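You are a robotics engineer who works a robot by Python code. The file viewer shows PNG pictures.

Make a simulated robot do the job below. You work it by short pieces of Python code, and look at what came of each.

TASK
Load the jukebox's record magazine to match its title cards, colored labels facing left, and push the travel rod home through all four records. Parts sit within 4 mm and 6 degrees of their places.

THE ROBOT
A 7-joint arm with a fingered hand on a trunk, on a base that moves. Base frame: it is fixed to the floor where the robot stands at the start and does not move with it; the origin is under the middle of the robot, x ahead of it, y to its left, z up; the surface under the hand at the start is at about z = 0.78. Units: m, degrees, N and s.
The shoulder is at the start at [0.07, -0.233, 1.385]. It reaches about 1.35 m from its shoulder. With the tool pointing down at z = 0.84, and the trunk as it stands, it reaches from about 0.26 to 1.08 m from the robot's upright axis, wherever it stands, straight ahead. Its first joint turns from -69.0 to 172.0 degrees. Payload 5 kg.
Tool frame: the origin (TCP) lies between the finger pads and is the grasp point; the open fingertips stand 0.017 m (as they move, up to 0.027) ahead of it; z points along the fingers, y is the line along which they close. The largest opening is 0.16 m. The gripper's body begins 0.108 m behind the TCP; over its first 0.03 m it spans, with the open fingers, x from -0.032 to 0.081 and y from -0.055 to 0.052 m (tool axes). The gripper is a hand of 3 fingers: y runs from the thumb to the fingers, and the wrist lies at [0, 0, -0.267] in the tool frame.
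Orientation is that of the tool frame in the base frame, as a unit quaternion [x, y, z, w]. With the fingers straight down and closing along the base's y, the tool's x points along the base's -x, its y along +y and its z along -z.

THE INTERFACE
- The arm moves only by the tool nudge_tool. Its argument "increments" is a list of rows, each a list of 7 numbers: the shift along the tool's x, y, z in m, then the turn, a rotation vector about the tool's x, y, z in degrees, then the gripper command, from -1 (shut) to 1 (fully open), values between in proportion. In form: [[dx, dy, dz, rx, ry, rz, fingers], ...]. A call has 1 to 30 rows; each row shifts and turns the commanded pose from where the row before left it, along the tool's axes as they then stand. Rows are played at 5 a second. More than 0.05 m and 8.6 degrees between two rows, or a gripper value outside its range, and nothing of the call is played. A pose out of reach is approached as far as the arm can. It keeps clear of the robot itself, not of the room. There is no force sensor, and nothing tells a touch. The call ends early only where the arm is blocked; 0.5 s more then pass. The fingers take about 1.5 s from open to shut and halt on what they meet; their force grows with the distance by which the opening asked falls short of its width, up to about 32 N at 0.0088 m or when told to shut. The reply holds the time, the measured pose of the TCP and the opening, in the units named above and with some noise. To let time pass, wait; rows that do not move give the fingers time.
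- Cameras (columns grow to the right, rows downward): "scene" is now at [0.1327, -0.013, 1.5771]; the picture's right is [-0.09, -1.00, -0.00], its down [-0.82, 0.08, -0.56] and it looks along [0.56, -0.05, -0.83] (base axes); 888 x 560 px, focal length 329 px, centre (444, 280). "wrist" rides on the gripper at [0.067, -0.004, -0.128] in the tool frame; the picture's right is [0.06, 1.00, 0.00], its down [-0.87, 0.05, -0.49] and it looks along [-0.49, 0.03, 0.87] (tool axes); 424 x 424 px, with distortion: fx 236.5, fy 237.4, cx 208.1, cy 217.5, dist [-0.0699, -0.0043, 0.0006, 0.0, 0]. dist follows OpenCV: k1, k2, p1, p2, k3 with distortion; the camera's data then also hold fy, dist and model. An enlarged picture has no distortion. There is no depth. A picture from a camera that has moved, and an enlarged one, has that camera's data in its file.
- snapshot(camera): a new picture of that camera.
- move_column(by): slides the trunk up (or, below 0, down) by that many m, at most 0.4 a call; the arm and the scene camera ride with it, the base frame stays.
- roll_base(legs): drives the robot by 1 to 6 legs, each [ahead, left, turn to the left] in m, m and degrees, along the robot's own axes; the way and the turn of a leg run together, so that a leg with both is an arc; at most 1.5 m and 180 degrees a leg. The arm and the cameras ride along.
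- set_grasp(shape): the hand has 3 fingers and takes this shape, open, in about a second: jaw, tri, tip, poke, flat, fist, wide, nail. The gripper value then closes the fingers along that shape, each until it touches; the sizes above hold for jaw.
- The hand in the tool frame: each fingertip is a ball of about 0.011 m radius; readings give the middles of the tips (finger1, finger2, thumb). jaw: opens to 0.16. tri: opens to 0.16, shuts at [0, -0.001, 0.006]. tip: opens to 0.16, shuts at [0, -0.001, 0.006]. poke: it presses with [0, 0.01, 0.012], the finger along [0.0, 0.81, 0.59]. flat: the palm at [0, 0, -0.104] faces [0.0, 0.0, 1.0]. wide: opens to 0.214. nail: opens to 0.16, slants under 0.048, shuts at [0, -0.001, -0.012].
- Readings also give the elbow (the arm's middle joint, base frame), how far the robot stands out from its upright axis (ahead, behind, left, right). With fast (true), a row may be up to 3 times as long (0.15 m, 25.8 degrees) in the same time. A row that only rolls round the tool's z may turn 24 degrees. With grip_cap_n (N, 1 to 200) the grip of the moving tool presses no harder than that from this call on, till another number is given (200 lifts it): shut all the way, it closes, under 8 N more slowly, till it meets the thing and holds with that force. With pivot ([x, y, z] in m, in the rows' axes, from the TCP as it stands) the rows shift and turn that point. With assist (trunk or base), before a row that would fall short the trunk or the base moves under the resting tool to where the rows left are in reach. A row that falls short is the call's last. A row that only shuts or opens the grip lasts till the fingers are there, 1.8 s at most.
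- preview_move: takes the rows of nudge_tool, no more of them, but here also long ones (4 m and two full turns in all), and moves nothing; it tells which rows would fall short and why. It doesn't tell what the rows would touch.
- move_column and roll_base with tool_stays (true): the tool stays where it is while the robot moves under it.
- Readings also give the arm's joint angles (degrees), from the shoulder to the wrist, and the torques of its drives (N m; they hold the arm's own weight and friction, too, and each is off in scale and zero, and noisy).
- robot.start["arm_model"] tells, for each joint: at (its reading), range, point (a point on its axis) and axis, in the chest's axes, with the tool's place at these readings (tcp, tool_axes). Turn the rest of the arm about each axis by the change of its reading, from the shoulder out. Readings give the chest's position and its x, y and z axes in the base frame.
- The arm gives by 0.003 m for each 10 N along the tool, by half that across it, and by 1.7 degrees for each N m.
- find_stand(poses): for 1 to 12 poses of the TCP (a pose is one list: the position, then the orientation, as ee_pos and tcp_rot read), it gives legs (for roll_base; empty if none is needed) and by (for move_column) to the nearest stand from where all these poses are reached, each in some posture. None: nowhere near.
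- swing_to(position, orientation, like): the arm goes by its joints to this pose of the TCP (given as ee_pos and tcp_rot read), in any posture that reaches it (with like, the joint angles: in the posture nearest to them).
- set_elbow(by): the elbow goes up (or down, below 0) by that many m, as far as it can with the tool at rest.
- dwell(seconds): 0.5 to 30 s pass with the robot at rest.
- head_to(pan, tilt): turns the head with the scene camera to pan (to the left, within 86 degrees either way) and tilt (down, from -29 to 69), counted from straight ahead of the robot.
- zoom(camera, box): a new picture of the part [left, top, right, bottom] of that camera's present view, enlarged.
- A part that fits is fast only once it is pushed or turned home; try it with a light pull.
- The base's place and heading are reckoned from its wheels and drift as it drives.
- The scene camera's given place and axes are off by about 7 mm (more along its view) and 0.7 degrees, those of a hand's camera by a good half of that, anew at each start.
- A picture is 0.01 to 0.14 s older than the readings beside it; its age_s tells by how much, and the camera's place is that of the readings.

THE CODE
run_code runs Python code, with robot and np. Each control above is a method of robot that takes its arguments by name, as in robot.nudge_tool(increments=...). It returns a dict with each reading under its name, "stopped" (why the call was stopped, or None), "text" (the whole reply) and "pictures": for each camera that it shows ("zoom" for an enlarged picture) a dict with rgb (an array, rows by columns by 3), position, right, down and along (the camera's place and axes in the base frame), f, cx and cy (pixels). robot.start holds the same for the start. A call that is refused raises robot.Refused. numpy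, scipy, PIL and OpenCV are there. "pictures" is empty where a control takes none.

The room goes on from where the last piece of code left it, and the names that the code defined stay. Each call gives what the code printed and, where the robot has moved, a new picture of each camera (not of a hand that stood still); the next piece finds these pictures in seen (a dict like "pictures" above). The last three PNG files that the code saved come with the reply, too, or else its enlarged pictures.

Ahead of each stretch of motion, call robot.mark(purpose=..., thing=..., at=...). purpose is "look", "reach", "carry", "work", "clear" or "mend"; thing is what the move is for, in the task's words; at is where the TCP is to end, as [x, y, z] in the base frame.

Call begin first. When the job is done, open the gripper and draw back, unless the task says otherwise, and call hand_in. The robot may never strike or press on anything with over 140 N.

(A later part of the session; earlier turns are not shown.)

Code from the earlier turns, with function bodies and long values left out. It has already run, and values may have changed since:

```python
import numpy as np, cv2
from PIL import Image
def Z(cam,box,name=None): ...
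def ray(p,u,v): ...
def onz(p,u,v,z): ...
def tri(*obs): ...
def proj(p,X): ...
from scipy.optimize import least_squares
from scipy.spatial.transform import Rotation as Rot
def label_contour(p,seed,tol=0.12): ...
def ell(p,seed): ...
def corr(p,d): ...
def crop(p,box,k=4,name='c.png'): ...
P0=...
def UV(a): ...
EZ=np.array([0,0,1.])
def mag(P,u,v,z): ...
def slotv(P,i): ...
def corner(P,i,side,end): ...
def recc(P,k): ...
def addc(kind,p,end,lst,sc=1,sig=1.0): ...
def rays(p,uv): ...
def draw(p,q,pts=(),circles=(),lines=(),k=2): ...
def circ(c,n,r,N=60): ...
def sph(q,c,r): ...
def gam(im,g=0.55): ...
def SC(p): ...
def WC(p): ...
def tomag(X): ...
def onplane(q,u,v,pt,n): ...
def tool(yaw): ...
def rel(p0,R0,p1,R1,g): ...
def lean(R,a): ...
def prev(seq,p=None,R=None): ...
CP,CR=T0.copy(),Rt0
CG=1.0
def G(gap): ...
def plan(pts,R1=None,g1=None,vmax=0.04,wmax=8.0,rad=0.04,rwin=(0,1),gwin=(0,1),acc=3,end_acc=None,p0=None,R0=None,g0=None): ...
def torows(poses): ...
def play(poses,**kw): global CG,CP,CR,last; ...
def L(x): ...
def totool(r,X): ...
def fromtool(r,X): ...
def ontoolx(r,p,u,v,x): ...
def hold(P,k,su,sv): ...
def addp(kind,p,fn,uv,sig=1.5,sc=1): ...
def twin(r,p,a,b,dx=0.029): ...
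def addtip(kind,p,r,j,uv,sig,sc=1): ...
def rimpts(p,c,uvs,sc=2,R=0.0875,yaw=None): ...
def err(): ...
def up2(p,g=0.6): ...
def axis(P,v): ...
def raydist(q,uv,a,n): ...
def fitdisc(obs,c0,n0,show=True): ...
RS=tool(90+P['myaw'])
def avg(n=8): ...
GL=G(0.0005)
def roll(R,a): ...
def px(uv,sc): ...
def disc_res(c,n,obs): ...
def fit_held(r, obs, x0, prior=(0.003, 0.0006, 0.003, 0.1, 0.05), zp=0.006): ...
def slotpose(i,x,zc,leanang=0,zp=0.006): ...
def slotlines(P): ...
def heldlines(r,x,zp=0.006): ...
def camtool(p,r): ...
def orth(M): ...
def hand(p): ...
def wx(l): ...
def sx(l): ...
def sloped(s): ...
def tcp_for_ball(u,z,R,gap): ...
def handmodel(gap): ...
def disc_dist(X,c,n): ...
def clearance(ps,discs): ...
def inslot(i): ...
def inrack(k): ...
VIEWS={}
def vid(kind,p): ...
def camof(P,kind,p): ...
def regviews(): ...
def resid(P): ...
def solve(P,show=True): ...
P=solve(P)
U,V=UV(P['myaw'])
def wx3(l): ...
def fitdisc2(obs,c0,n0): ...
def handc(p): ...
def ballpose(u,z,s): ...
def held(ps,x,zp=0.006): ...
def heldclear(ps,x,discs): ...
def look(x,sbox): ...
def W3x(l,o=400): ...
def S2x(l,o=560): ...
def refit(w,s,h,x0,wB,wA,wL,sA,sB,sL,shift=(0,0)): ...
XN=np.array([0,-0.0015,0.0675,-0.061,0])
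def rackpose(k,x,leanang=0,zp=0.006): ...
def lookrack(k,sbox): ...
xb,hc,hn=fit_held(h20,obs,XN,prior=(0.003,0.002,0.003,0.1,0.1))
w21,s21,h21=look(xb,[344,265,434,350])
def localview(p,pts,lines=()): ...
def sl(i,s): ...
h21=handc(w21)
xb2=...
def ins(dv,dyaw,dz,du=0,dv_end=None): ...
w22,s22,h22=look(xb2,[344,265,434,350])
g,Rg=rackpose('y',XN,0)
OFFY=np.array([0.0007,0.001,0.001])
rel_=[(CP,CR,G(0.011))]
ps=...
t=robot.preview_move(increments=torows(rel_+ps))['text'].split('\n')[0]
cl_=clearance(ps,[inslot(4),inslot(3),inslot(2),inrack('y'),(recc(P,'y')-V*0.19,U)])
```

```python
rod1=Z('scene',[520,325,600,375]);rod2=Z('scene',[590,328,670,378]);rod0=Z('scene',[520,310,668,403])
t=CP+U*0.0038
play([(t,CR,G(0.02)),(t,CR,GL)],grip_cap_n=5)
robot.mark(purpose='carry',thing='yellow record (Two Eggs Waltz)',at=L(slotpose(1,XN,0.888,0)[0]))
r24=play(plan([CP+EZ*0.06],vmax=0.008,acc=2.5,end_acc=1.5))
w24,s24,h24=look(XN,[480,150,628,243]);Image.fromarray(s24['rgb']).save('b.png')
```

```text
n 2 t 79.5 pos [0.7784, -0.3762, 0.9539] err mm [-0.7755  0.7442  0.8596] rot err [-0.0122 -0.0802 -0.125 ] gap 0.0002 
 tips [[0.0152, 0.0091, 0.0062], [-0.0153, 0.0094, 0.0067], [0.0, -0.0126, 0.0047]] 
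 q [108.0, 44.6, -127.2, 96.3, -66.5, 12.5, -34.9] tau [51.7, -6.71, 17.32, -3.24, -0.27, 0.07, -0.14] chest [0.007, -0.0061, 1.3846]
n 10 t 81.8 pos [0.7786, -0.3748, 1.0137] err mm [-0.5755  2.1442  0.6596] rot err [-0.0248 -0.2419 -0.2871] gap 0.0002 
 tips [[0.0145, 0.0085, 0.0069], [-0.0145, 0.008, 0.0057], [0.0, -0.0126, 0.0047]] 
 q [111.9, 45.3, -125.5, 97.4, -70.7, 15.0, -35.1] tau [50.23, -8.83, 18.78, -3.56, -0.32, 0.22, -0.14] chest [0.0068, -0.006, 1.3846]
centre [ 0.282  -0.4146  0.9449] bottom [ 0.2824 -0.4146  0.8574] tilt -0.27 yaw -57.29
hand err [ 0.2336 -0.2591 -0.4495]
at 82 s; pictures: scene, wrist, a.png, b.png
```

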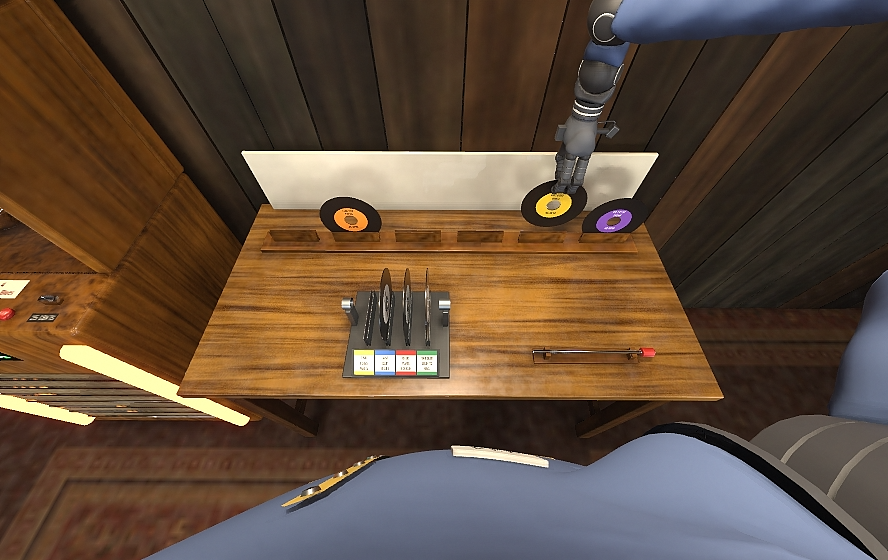

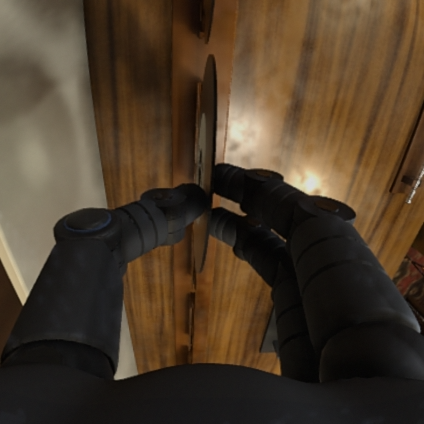

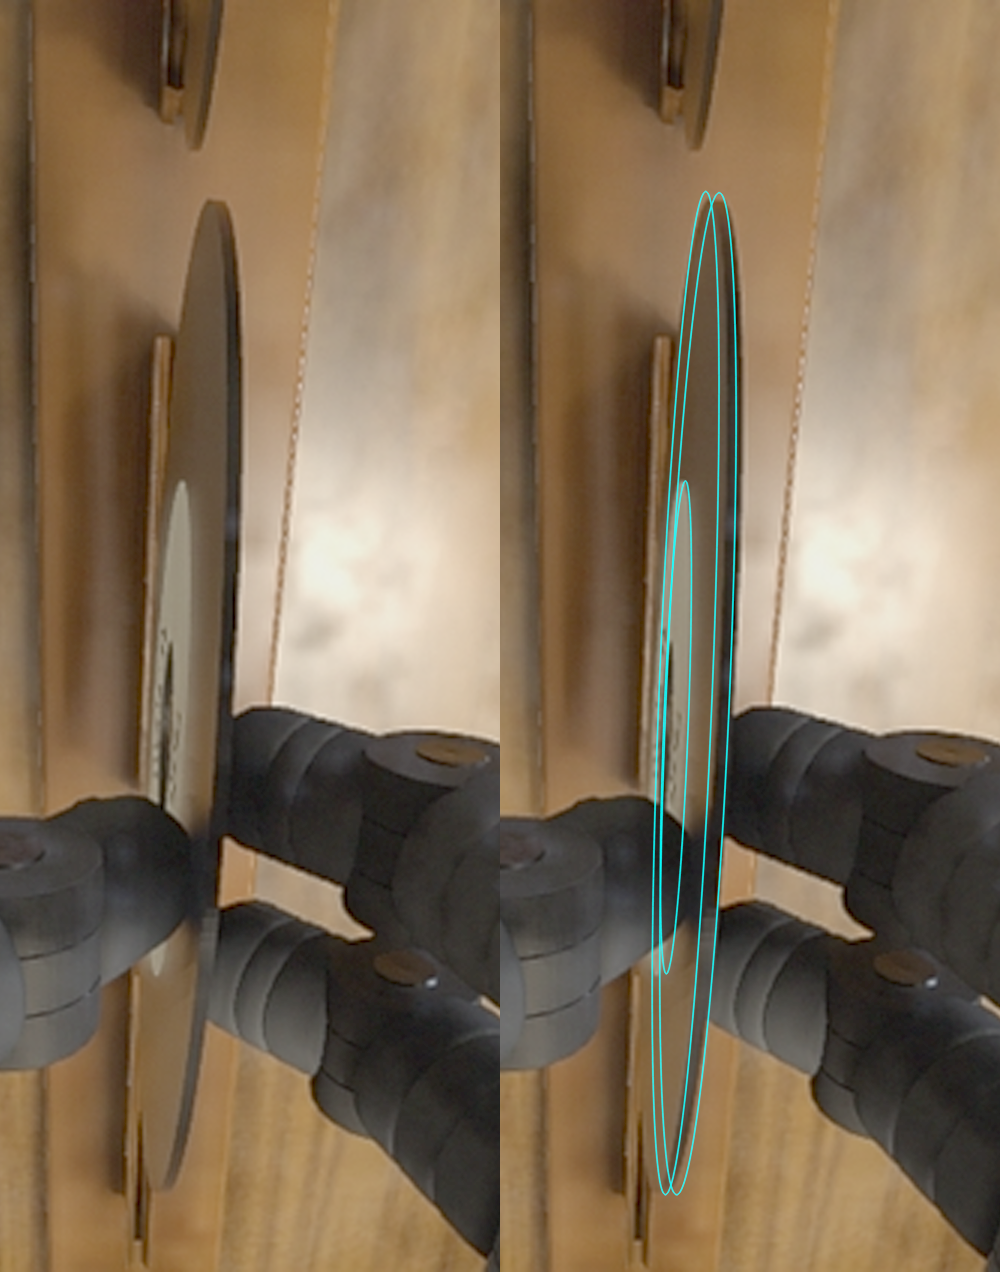

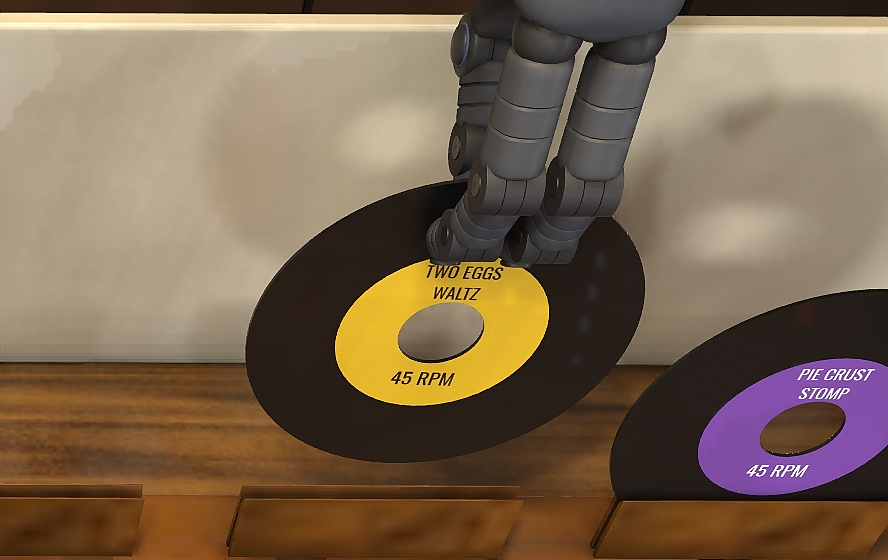

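```python
q=WC(w24);qs=SC(s24)
obs=[(q,W3x([(211,201),(190,250),(176,335),(137,1020),(143,1130),(160,1190)]),0.0875,-0.001,0.8),(q,W3x([(235,250),(242,380),(241,560),(234,700),(223,880),(207,1040),(185,1160)]),0.0875,0.001,0.7),(q,W3x([(181,480),(157,976),(191,600)]),P['rl'],-0.001,0.7),
     (qs,np.array([(246,358),(645,285),(400,462)],float),0.0875,0.001,4),(qs,np.array([(335,346),(549,312),(420,405)],float),P['rl'],0.001,4)]
xy,hc,hn=fit_held(h24,obs,XN,prior=(0.003,0.002,0.003,0.1,0.1));heldlines(h24,xy)
pre,Rp=slotpose(1,xy,0.937,0);print(pre,np.degrees((RS.inv()*Rp).as_rotvec()))
OFF=np.array([0.0005,0.0014,0.0012])
a=mag(P,0.245,-0.34,1.085);b=mag(P,0.19,0.075,1.10);c_=pre+EZ*0.065+U*0.02
ps=plan([a,b,c_-OFF,pre-OFF],Rp,rad=[0.06,0.11,0.05],rwin=(0.05,0.66),vmax=0.032,wmax=6,acc=4,end_acc=5)
t=robot.preview_move(increments=torows(ps[:30]))['text'].split('\n')[0];print(len(ps),t)
print(np.hstack([heldclear(ps,xy,[inslot(4),inslot(3),inslot(2),(recc(P,'b')-V*0.19,U),(recc(P,'y')-V*0.19,U)]),clearance(ps,[inslot(2)])]))
```

```text
rms 0.56 x [-0.0006 -0.0016  0.0683 -0.0802  0.0179] tilt [-4.596   1.0283] sd [0.0004 0.0002 0.0009 0.0029 0.0024]
centre [ 0.2833 -0.414   0.944 ] bottom [ 0.2854 -0.4141  0.8565] tilt -1.37 yaw -57.27
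[0.5459 0.1378 1.0056] [-4.5857 -0.001  -1.0016]
29 every row is in reach
[[ 0.318   0.3582  0.4005  0.3928  0.0281  0.2809 -0.4101  0.9481  0.4538  0.9993]
 [ 0.3092  0.3491  0.3913  0.3847  0.0395  0.2766 -0.4009  0.9569  0.4459  1.0081]
 [ 0.2962  0.3355  0.3773  0.3723  0.0586  0.2697 -0.3863  0.971   0.4337  1.0222]
 [ 0.2817  0.3199  0.3609  0.3556  0.0873  0.2604 -0.3656  0.9895  0.416   1.0406]
 [ 0.2663  0.3027  0.3422  0.3346  0.1215  0.2516 -0.3397  1.005   0.394   1.0562]
 [ 0.2517  0.2859  0.3239  0.3115  0.1559  0.2446 -0.3114  1.0146  0.3699  1.0658]
 [ 0.2392  0.2716  0.3079  0.2893  0.1873  0.24   -0.2845  1.0183  0.3468  1.0695]
 [ 0.2278  0.2591  0.2941  0.2687  0.2169  0.2365 -0.2591  1.0193  0.3255  1.0705]
 [ 0.2155  0.247   0.2814  0.25    0.246   0.2331 -0.2348  1.0202  0.3063  1.0714]
 [ 0.2006  0.2336  0.2686  0.2327  0.2752  0.2299 -0.2112  1.0211  0.2889  1.0723]
 [ 0.1822  0.2173  0.2539  0.2163  0.3046  0.2267 -0.1879  1.0219  0.2731  1.0731]
 [ 0.1608  0.1975  0.2361  0.2002  0.3342  0.2234 -0.1646  1.0227  0.2581  1.074 ]
 [ 0.1373  0.1743  0.2143  0.1841  0.3644  0.2201 -0.1409  1.0236  0.241   1.0749]
 [ 0.1135  0.1486  0.1891  0.1673  0.3951  0.2167 -0.1165  1.0245  0.2255  1.0758]
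 [ 0.092   0.1216  0.1608  0.1492  0.4264  0.2131 -0.0908  1.0254  0.21    1.0767]
 [ 0.0784  0.0955  0.1303  0.1293  0.4585  0.2093 -0.063   1.0264  0.1955  1.0778]
 [ 0.0802  0.0759  0.0997  0.1067  0.4913  0.2049 -0.0322  1.0275  0.1836  1.0789]
 [ 0.0964  0.0707  0.0746  0.0849  0.5216  0.1982 -0.0012  1.0282  0.1748  1.0796]
 [ 0.1173  0.078   0.0583  0.0681  0.5492  0.1861  0.028   1.0278  0.1668  1.0792]
 [ 0.1332  0.0872  0.0495  0.0613  0.575   0.1666  0.0527  1.0258  0.1569  1.0772]
 [ 0.1434  0.0942  0.0464  0.0722  0.593   0.1395  0.0683  1.0219  0.1435  1.0733]
 [ 0.1473  0.0974  0.0476  0.0953  0.6018  0.1088  0.0735  1.0167  0.1271  1.0681]
 [ 0.1474  0.0975  0.0476  0.1224  0.6069  0.0776  0.0735  1.0112  0.1092  1.0626]
 [ 0.1473  0.0974  0.0475  0.1495  0.6127  0.0471  0.0735  1.003   0.0927  1.0544]
 [ 0.1472  0.0973  0.0475  0.1701  0.617   0.023   0.0734  0.9858  0.0728  1.0372]
 [ 0.1472  0.0973  0.0474  0.1808  0.619   0.0101  0.0734  0.9664  0.0548  1.0178]
 [ 0.1472  0.0973  0.0474  0.1857  0.6195  0.0041  0.0734  0.9503  0.0421  1.0017]
 [ 0.1472  0.0973  0.0474  0.1886  0.6199  0.0009  0.0734  0.94    0.0351  0.9914]
 [ 0.1472  0.0973  0.0474  0.1898  0.6201 -0.0004  0.0734  0.9358  0.0327  0.9872]]
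at 82 s; pictures: scene, wrist
```

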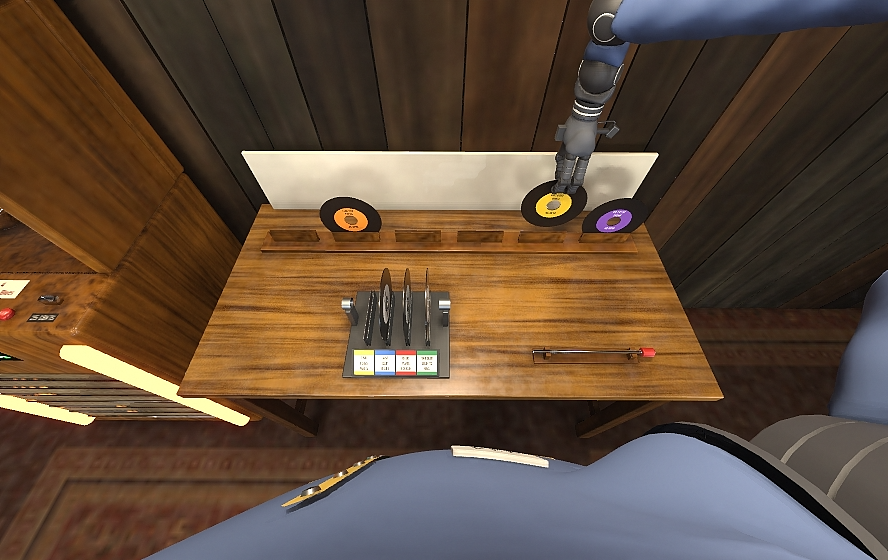

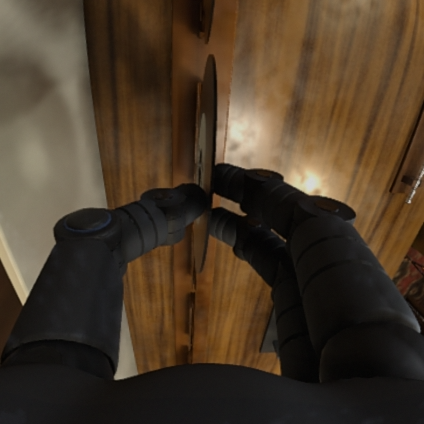

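```python
r25=play(ps)
w25,s25,h25=look(xy,[324,265,414,350])
```

```text
n 29 t 88.6 pos [0.5463, 0.1379, 1.0056] err mm [0.8915 1.4855 1.1599] rot err [ 0.4642 -0.0225 -0.1848] gap 0.0002 
 tips [[0.0151, 0.0088, 0.0058], [-0.0147, 0.0074, 0.0067], [0.0, -0.0126, 0.0047]] 
 q [103.5, 9.2, -106.7, 119.3, -66.5, 2.4, 113.8] tau [49.55, 4.1, 18.33, -1.89, 0.18, -0.09, 0.17] chest [0.0065, -0.003, 1.3817]
centre [0.0011 0.0739 0.9376] bottom [0.0011 0.0744 0.8501] tilt 0.33 yaw 0.26
hand err [ 1.5487 -0.0562  1.8202]
at 89 s; pictures: scene, wrist, a.png, b.png
```

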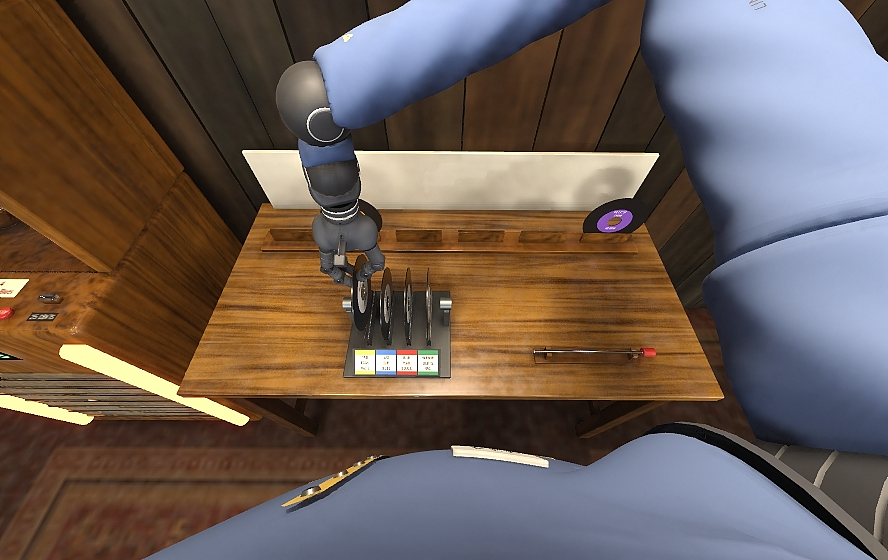

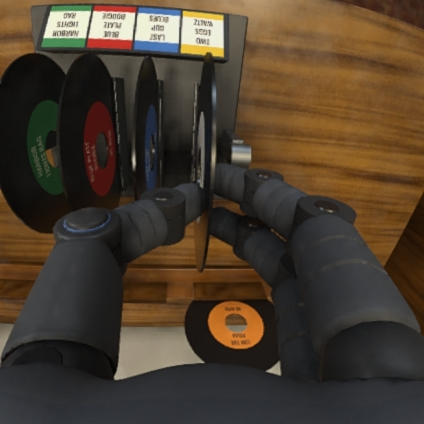

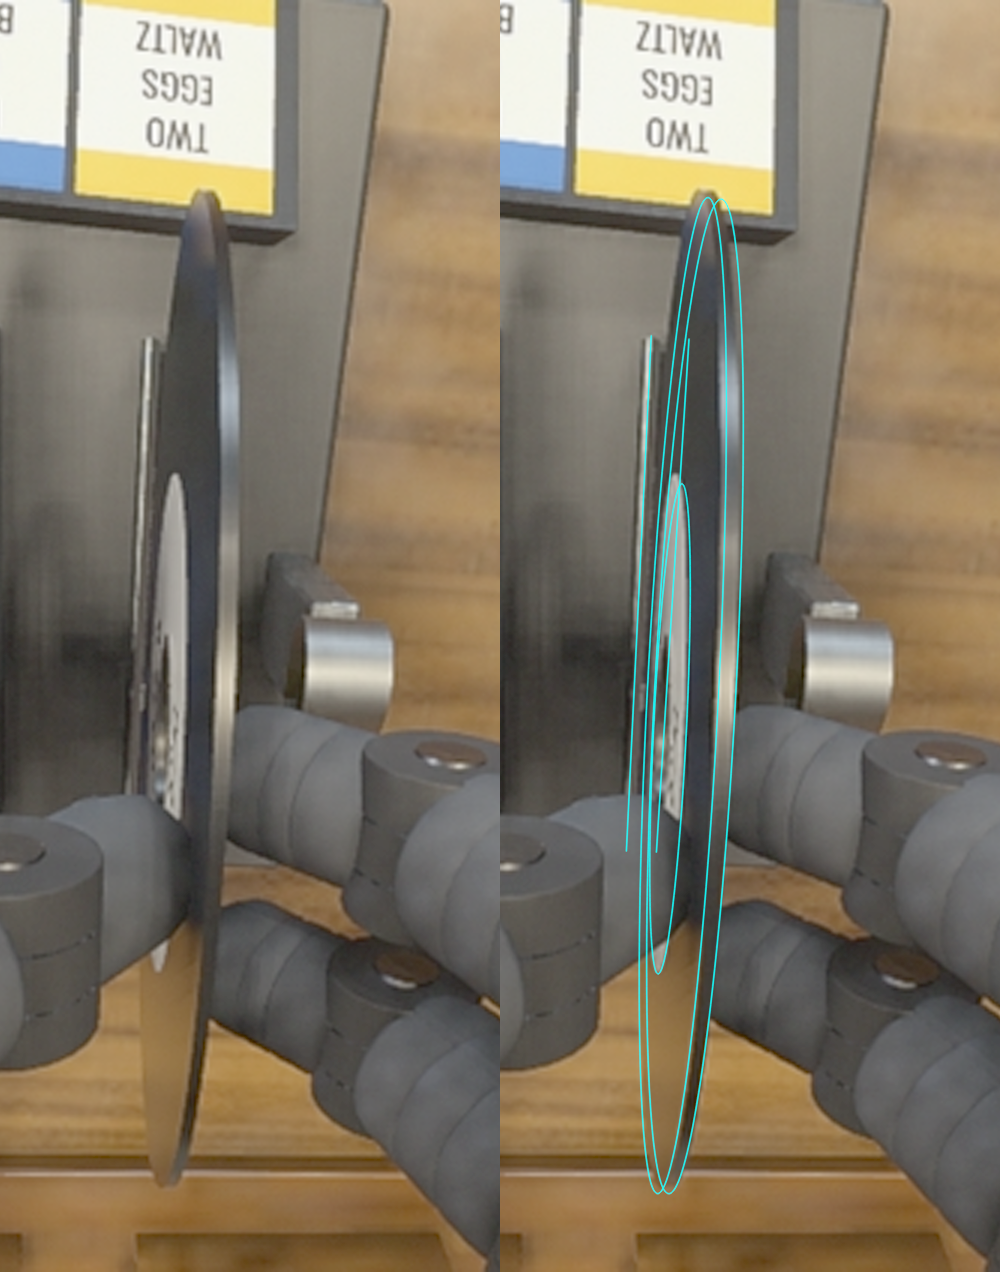

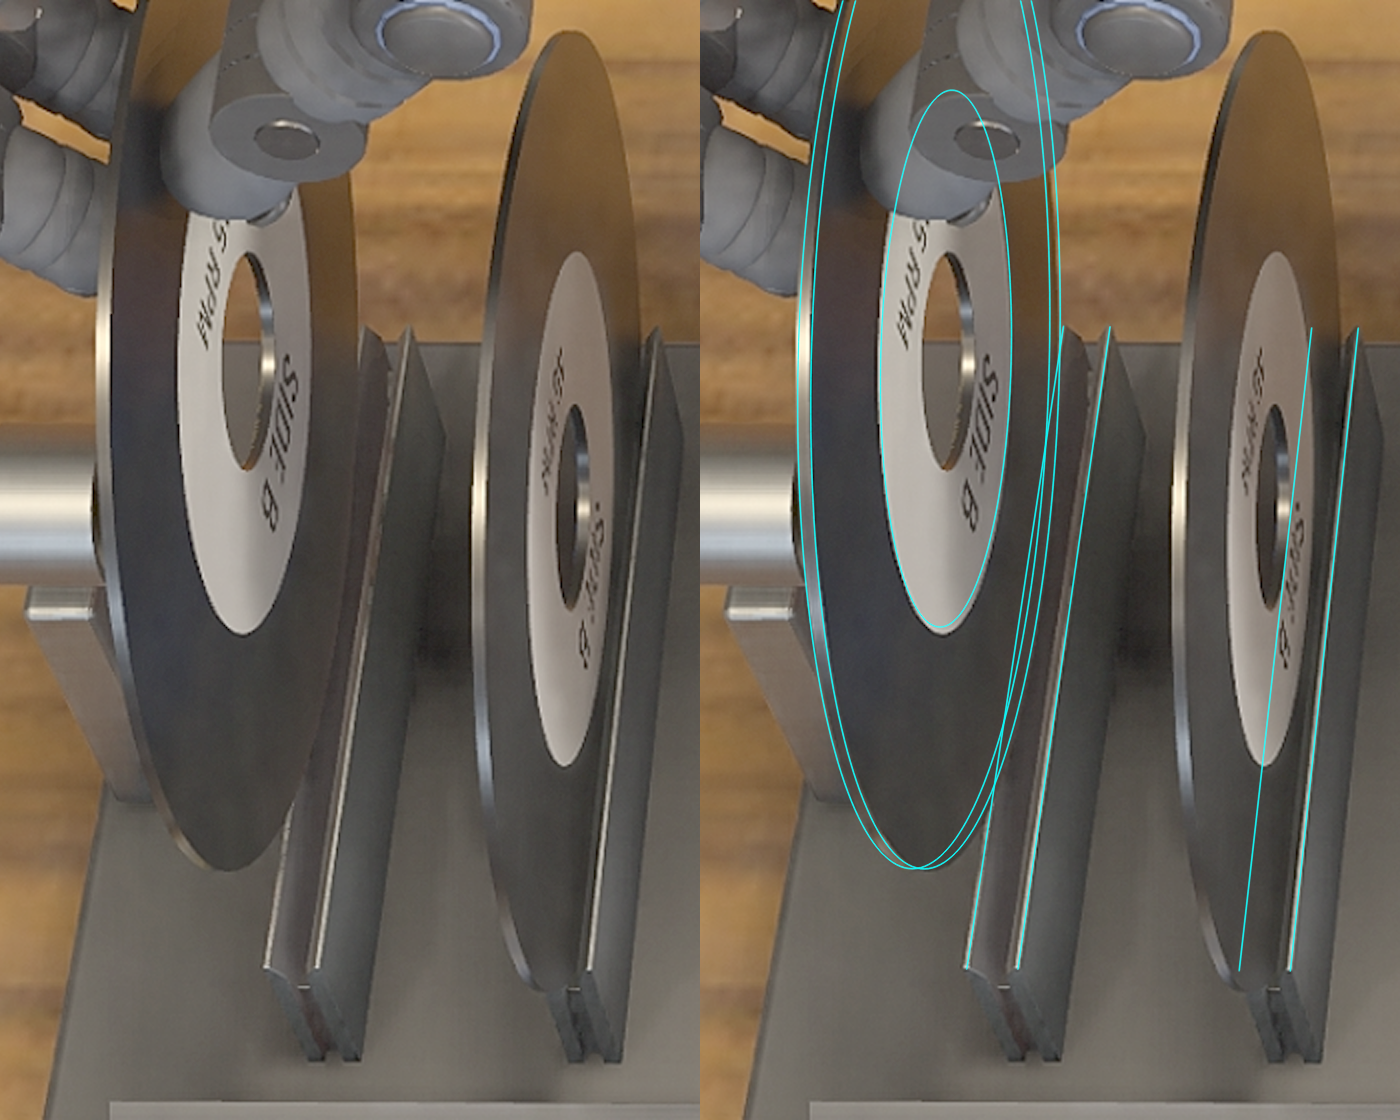

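```python
localview(w25,[(corner(P,1,-1,-1),W3x([(149,339)])[0])],[(sl(1,-1),W3x([(127,785)])[0])])
h25=handc(w25)
xy2=refit(w25,s25,h25,xy,[(201,190),(181,240),(166,335),(140,1020),(144,1120),(162,1186)],[(226,230),(238,350),(240,520),(236,700),(220,880),(208,1040),(190,1160)],[(175,473),(159,971),(187,600)],
  [(96,340),(98,480),(112,640),(160,810),(215,870)],[(350,190),(358,300),(295,795)],[(242,634),(178,400),(312,330)])
```

```text
view delta [ 0.424  -0.5802 -0.3199  0.0278  0.021  -0.0015] rms 0.3648919380317519
rms 0.85 x [ 0.0002 -0.0017  0.0674 -0.0879  0.0071] tilt [-5.0385  0.404 ] sd [0.0004 0.0002 0.0009 0.0021 0.0023]
centre [-0.0005  0.0737  0.9385] bottom [-0.0005  0.0736  0.851 ] tilt -0.09 yaw -0.38
at 89 s; pictures: b.png
```

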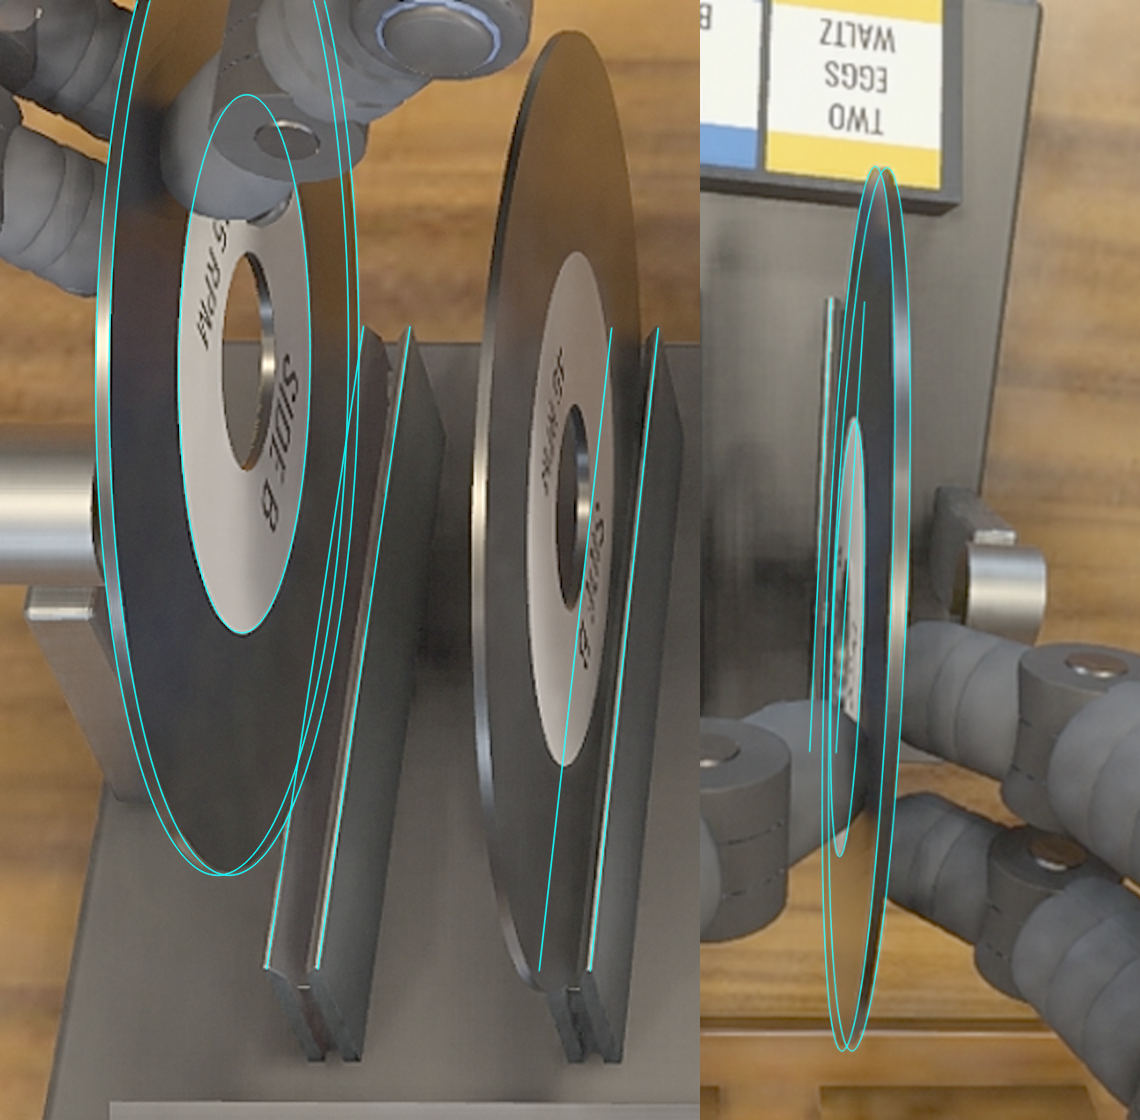

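```python
r26=play(ins(0.0017,-0.2,0.0495,0.0005))
w26,s26,h26=look(xy2,[324,265,414,350])
print(clearance([(h26['ee_pos'],CR,G(g)) for g in (0,0.008,0.012,0.016,0.02)],[inslot(2)]))
Image.fromarray(np.vstack([rod1['rgb'],rod2['rgb']])).save('c.png')
```

```text
n 8 t 90.5 pos [0.547, 0.1385, 0.9563] err mm [0.9329 0.4405 1.3599] rot err [ 0.4641 -0.0233  0.0152] gap 0.0002 
 tips [[0.0151, 0.0088, 0.0058], [-0.0154, 0.0079, 0.0056], [0.0, -0.0126, 0.0047]] 
 q [99.7, 8.3, -109.9, 117.5, -64.8, -1.9, 112.2] tau [50.07, 3.32, 18.87, -0.85, 0.22, -0.04, -0.15] chest [0.0063, -0.0019, 1.3861]
centre [0.0004 0.0745 0.8887] bottom [0.0004 0.0742 0.8012] tilt -0.18 yaw -0.39
hand err [ 1.1009 -0.4211  1.4634]
[[ 0.0042  0.9391]
 [ 0.0017  0.9391]
 [ 0.0004  0.939 ]
 [-0.0007  0.9388]
 [-0.0018  0.9387]]
at 91 s; pictures: scene, wrist, a.png, b.png, c.png
```

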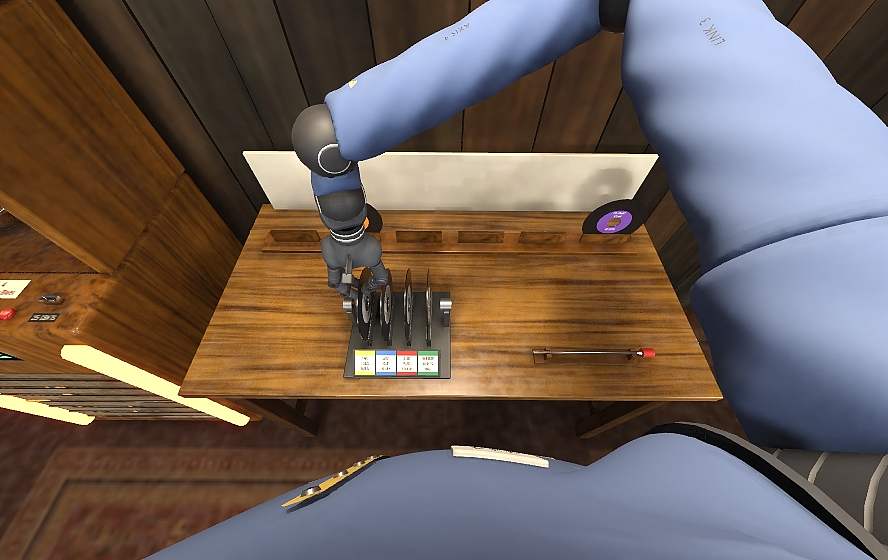

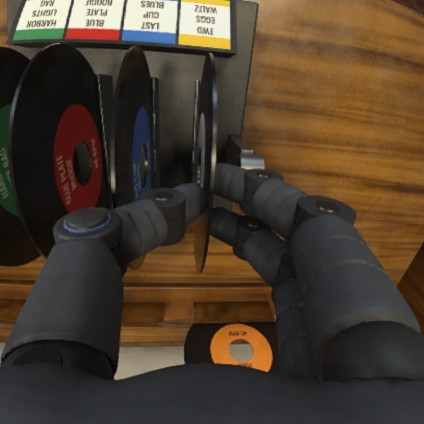

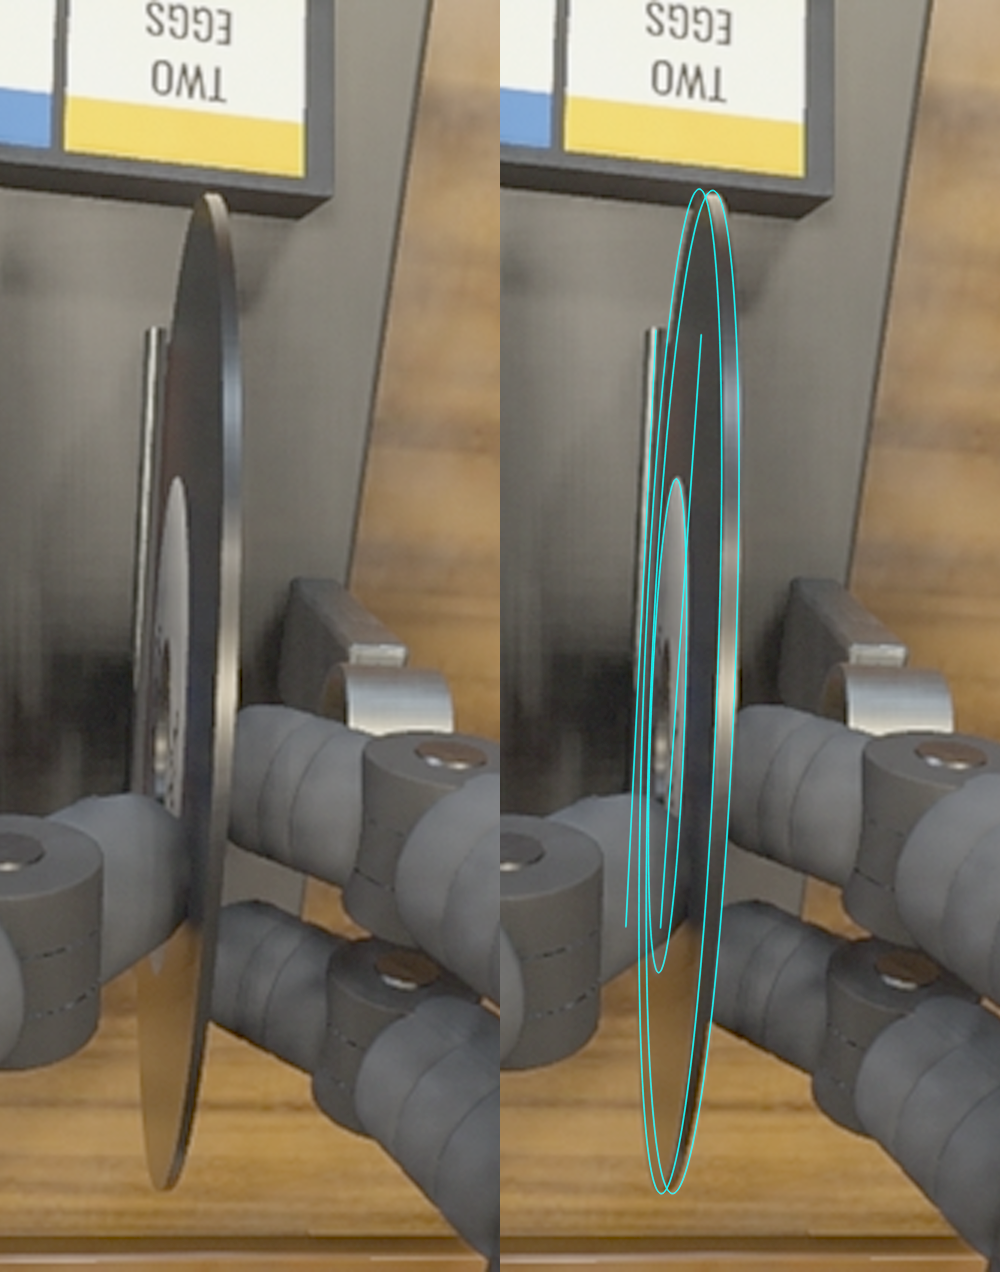

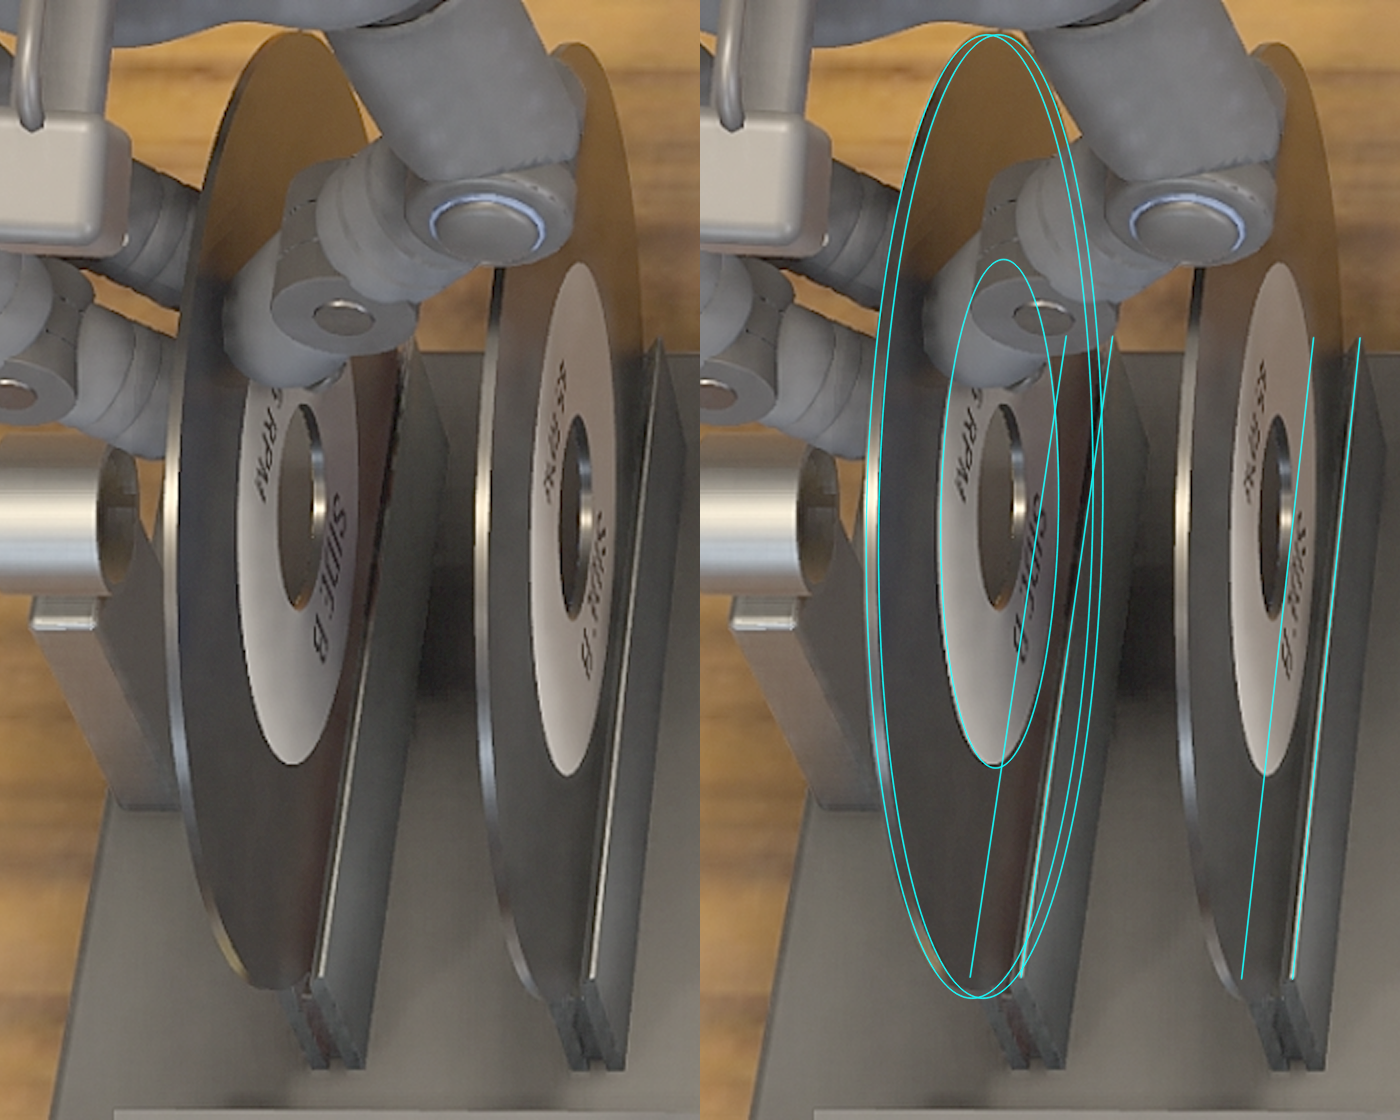

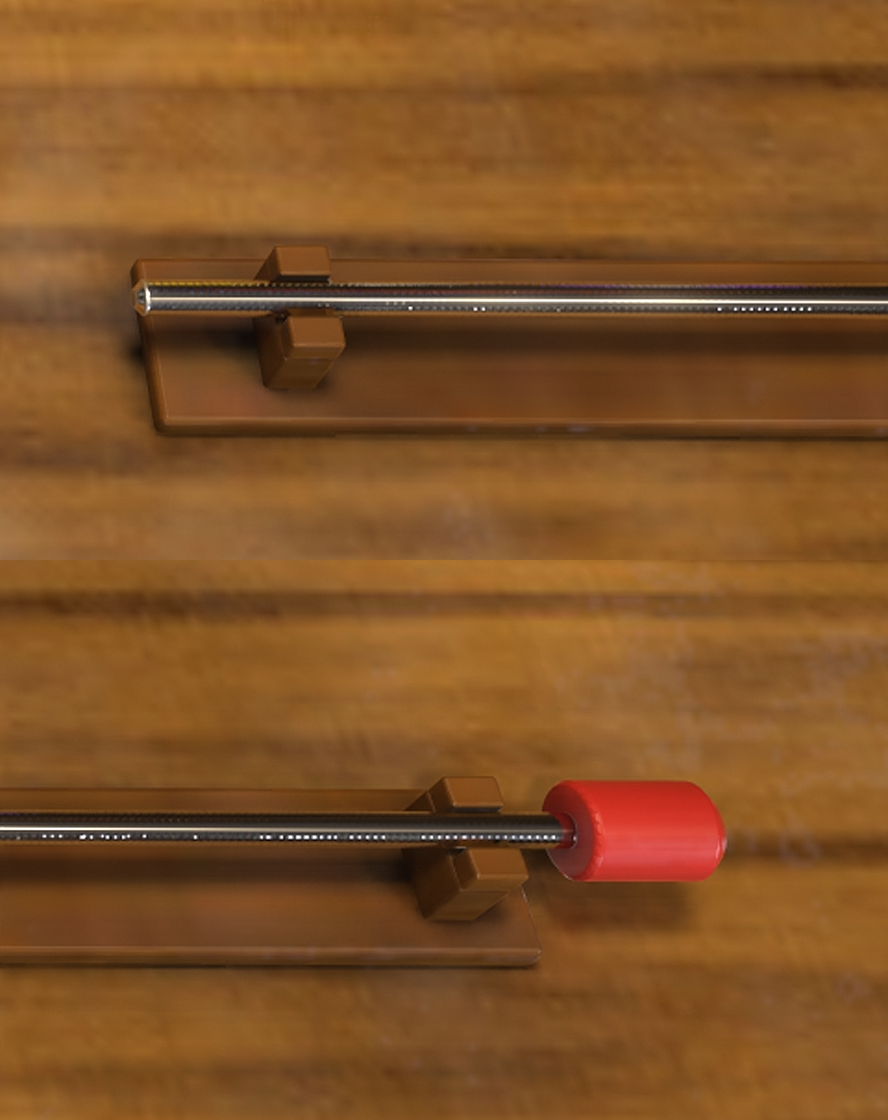

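```python
def vert(q,foot,top,z0):
    F=onz(q,*foot,z0);o,d=ray(q,*top);A=np.stack([d,-EZ],1);t=np.linalg.lstsq(A,F-o,rcond=None)[0];return tomag(F),z0+t[1]
q1,q2=SC(rod1),SC(rod2)
print('plate',vert(q2,(536,407),(541,388),0.78))
print('post R',vert(q2,(428,360),(471,324),0.787),'post L',vert(q1,(274,389),(293,351),0.787))
for z in (0.81,0.815,0.82):
    print(z,'tip',tomag(onz(q1,136,298,z)),'face',tomag(onz(q2,572,271,z)),'end',tomag(onz(q2,702,272,z)),'posts',tomag(onz(q2,455,290,z+0.006)),tomag(onz(q2,522,290,z+0.006)),tomag(onz(q2,441,248,z+0.006)))
Image.fromarray(np.hstack([gam(cv2.resize(rod1['rgb'][220:420,100:400],None,fx=3,fy=3,interpolation=cv2.INTER_CUBIC)),gam(cv2.resize(rod2['rgb'][200:400,400:740],None,fx=3,fy=3,interpolation=cv2.INTER_CUBIC))])).save('a.png')
```

```text
plate (array([-0.1086, -0.6004,  0.78  ]), np.float64(0.7862757606552825))
post R (array([-0.1004, -0.5754,  0.787 ]), np.float64(0.8081173325279242)) post L (array([-0.1005, -0.3665,  0.787 ]), np.float64(0.8080696338005379))
0.81 tip [-0.0883 -0.3322  0.81  ] face [-0.0883 -0.6002  0.81  ] end [-0.0884 -0.6289  0.81  ] posts [-0.0952 -0.5694  0.816 ] [-0.0951 -0.584   0.816 ] [-0.0855 -0.5693  0.816 ]
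0.815 tip [-0.0902 -0.3308  0.815 ] face [-0.0903 -0.5971  0.815 ] end [-0.0904 -0.6255  0.815 ] posts [-0.0972 -0.5664  0.821 ] [-0.0971 -0.581   0.821 ] [-0.0876 -0.5663  0.821 ]
0.82 tip [-0.0922 -0.3294  0.82  ] face [-0.0923 -0.5939  0.82  ] end [-0.0924 -0.6222  0.82  ] posts [-0.0991 -0.5634  0.826 ] [-0.099  -0.5779  0.826 ] [-0.0896 -0.5634  0.826 ]
at 91 s; pictures: a.png
```

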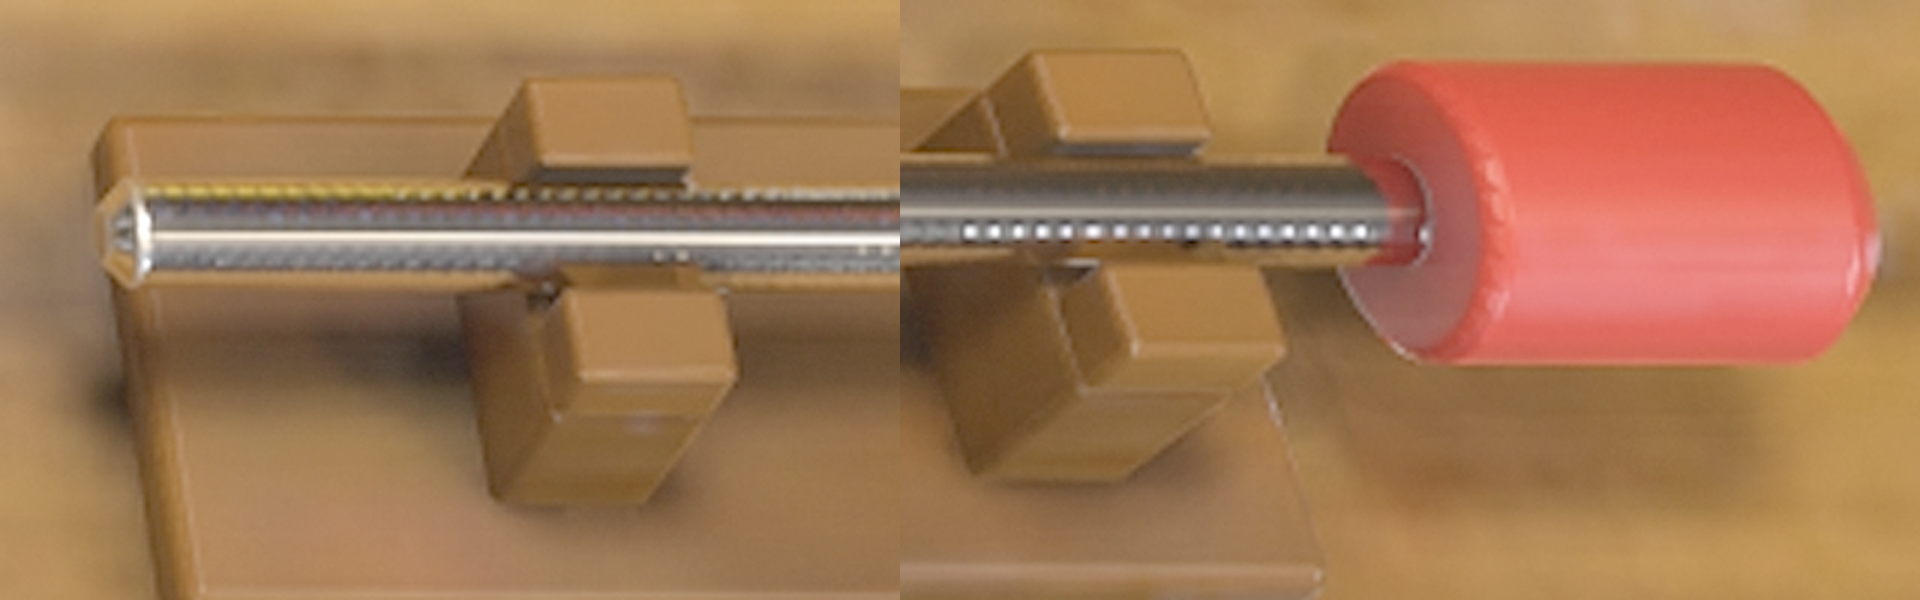

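```python
Rr_=roll(tool(180+P['myaw']),-3)
g=mag(P,-0.087,-0.544,0.812);pre=g+EZ*0.04
rel_=[(CP,CR,G(0.010))]
ps=plan([CP+EZ*0.085+V*0.001,mag(P,-0.05,-0.22,1.045),pre+EZ*0.05,pre],Rr_,G(0.036),rad=[0.04,0.12,0.05],rwin=(0.09,0.85),gwin=(0.09,0.5),g0=G(0.010),acc=3,end_acc=4,vmax=0.046)
t=robot.preview_move(increments=torows(rel_+ps))['text'].split('\n')[0];print(len(ps),t)
cl_=clearance(ps,[inslot(i) for i in (1,2,3,4)]);print(cl_.min(0),cl_[:9])
print(prev([(pre,Rr_),(g,Rr_),(mag(P,0,-0.36,0.893),Rr_),(mag(P,0,-0.16,0.893),Rr_),(mag(P,0,-0.25,0.893),Rr_),(mag(P,0,-0.15,0.893),Rr_)]))
assert t.startswith('every') and cl_[3:,:4].min()>0.02
robot.mark(purpose='clear',thing='yellow record (Two Eggs Waltz)',at=L(ps[2][0]))
play(rel_+ps[:3])
robot.mark(purpose='reach',thing='travel rod',at=L(g))
r27=play(ps[3:])
w27=Z('wrist',[90,30,350,290]);w27b=Z('wrist',[150,230,270,350]);s27m=Z('scene',[325,255,473,348],'c.png')
Image.fromarray(np.hstack([up2(w27),up2(w27b)])).save('a.png')
```

```text
21 every row is in reach
[0.0031 0.0069 0.0414 0.0506 0.8344] [[0.0031 0.0069 0.0414 0.0846 0.9478]
 [0.0052 0.022  0.0601 0.0964 0.9724]
 [0.0374 0.0425 0.0784 0.1161 1.0101]
 [0.0549 0.0498 0.0589 0.0938 1.0233]
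 [0.0791 0.0525 0.0499 0.0626 1.0239]
 [0.1112 0.0731 0.0524 0.0506 1.0245]
 [0.1458 0.1049 0.0689 0.0546 1.0251]
 [0.1818 0.1389 0.0974 0.065  1.0244]
 [0.2179 0.173  0.1294 0.0885 1.0208]]
every row is in reach
n 4 t 92.6 pos [0.5456, 0.1322, 1.0271] err mm [ 1.4334  0.7484 -0.3341] rot err [ 0.0171  0.1148 -0.4029] gap 0.0093 
 tips [[0.0143, 0.0153, 0.0065], [-0.0151, 0.0156, 0.0069], [0.0001, -0.0165, 0.0047]] 
 q [105.0, 9.9, -105.6, 120.1, -67.4, 4.4, 114.2] tau [49.55, 3.93, 18.25, -2.72, -0.02, 0.14, 0.12] chest [0.0064, -0.0025, 1.3832]
n 18 t 98.1 pos [0.4, -0.4704, 0.851] err mm [-1.2928  0.7507 -1.    ] rot err [ 0.1064  0.1592 -0.0853] gap 0.0348 
 tips [[0.0148, 0.0281, 0.0073], [-0.0153, 0.0282, 0.0071], [-0.0003, -0.0305, 0.005]] 
 q [112.0, 79.8, -141.6, 134.0, -66.9, -15.0, -35.3] tau [21.09, -12.62, 14.34, 3.8, -0.16, 0.11, -0.12] chest [0.0041, -0.0086, 1.376]
at 98 s; pictures: scene, wrist, c.png, a.png
```

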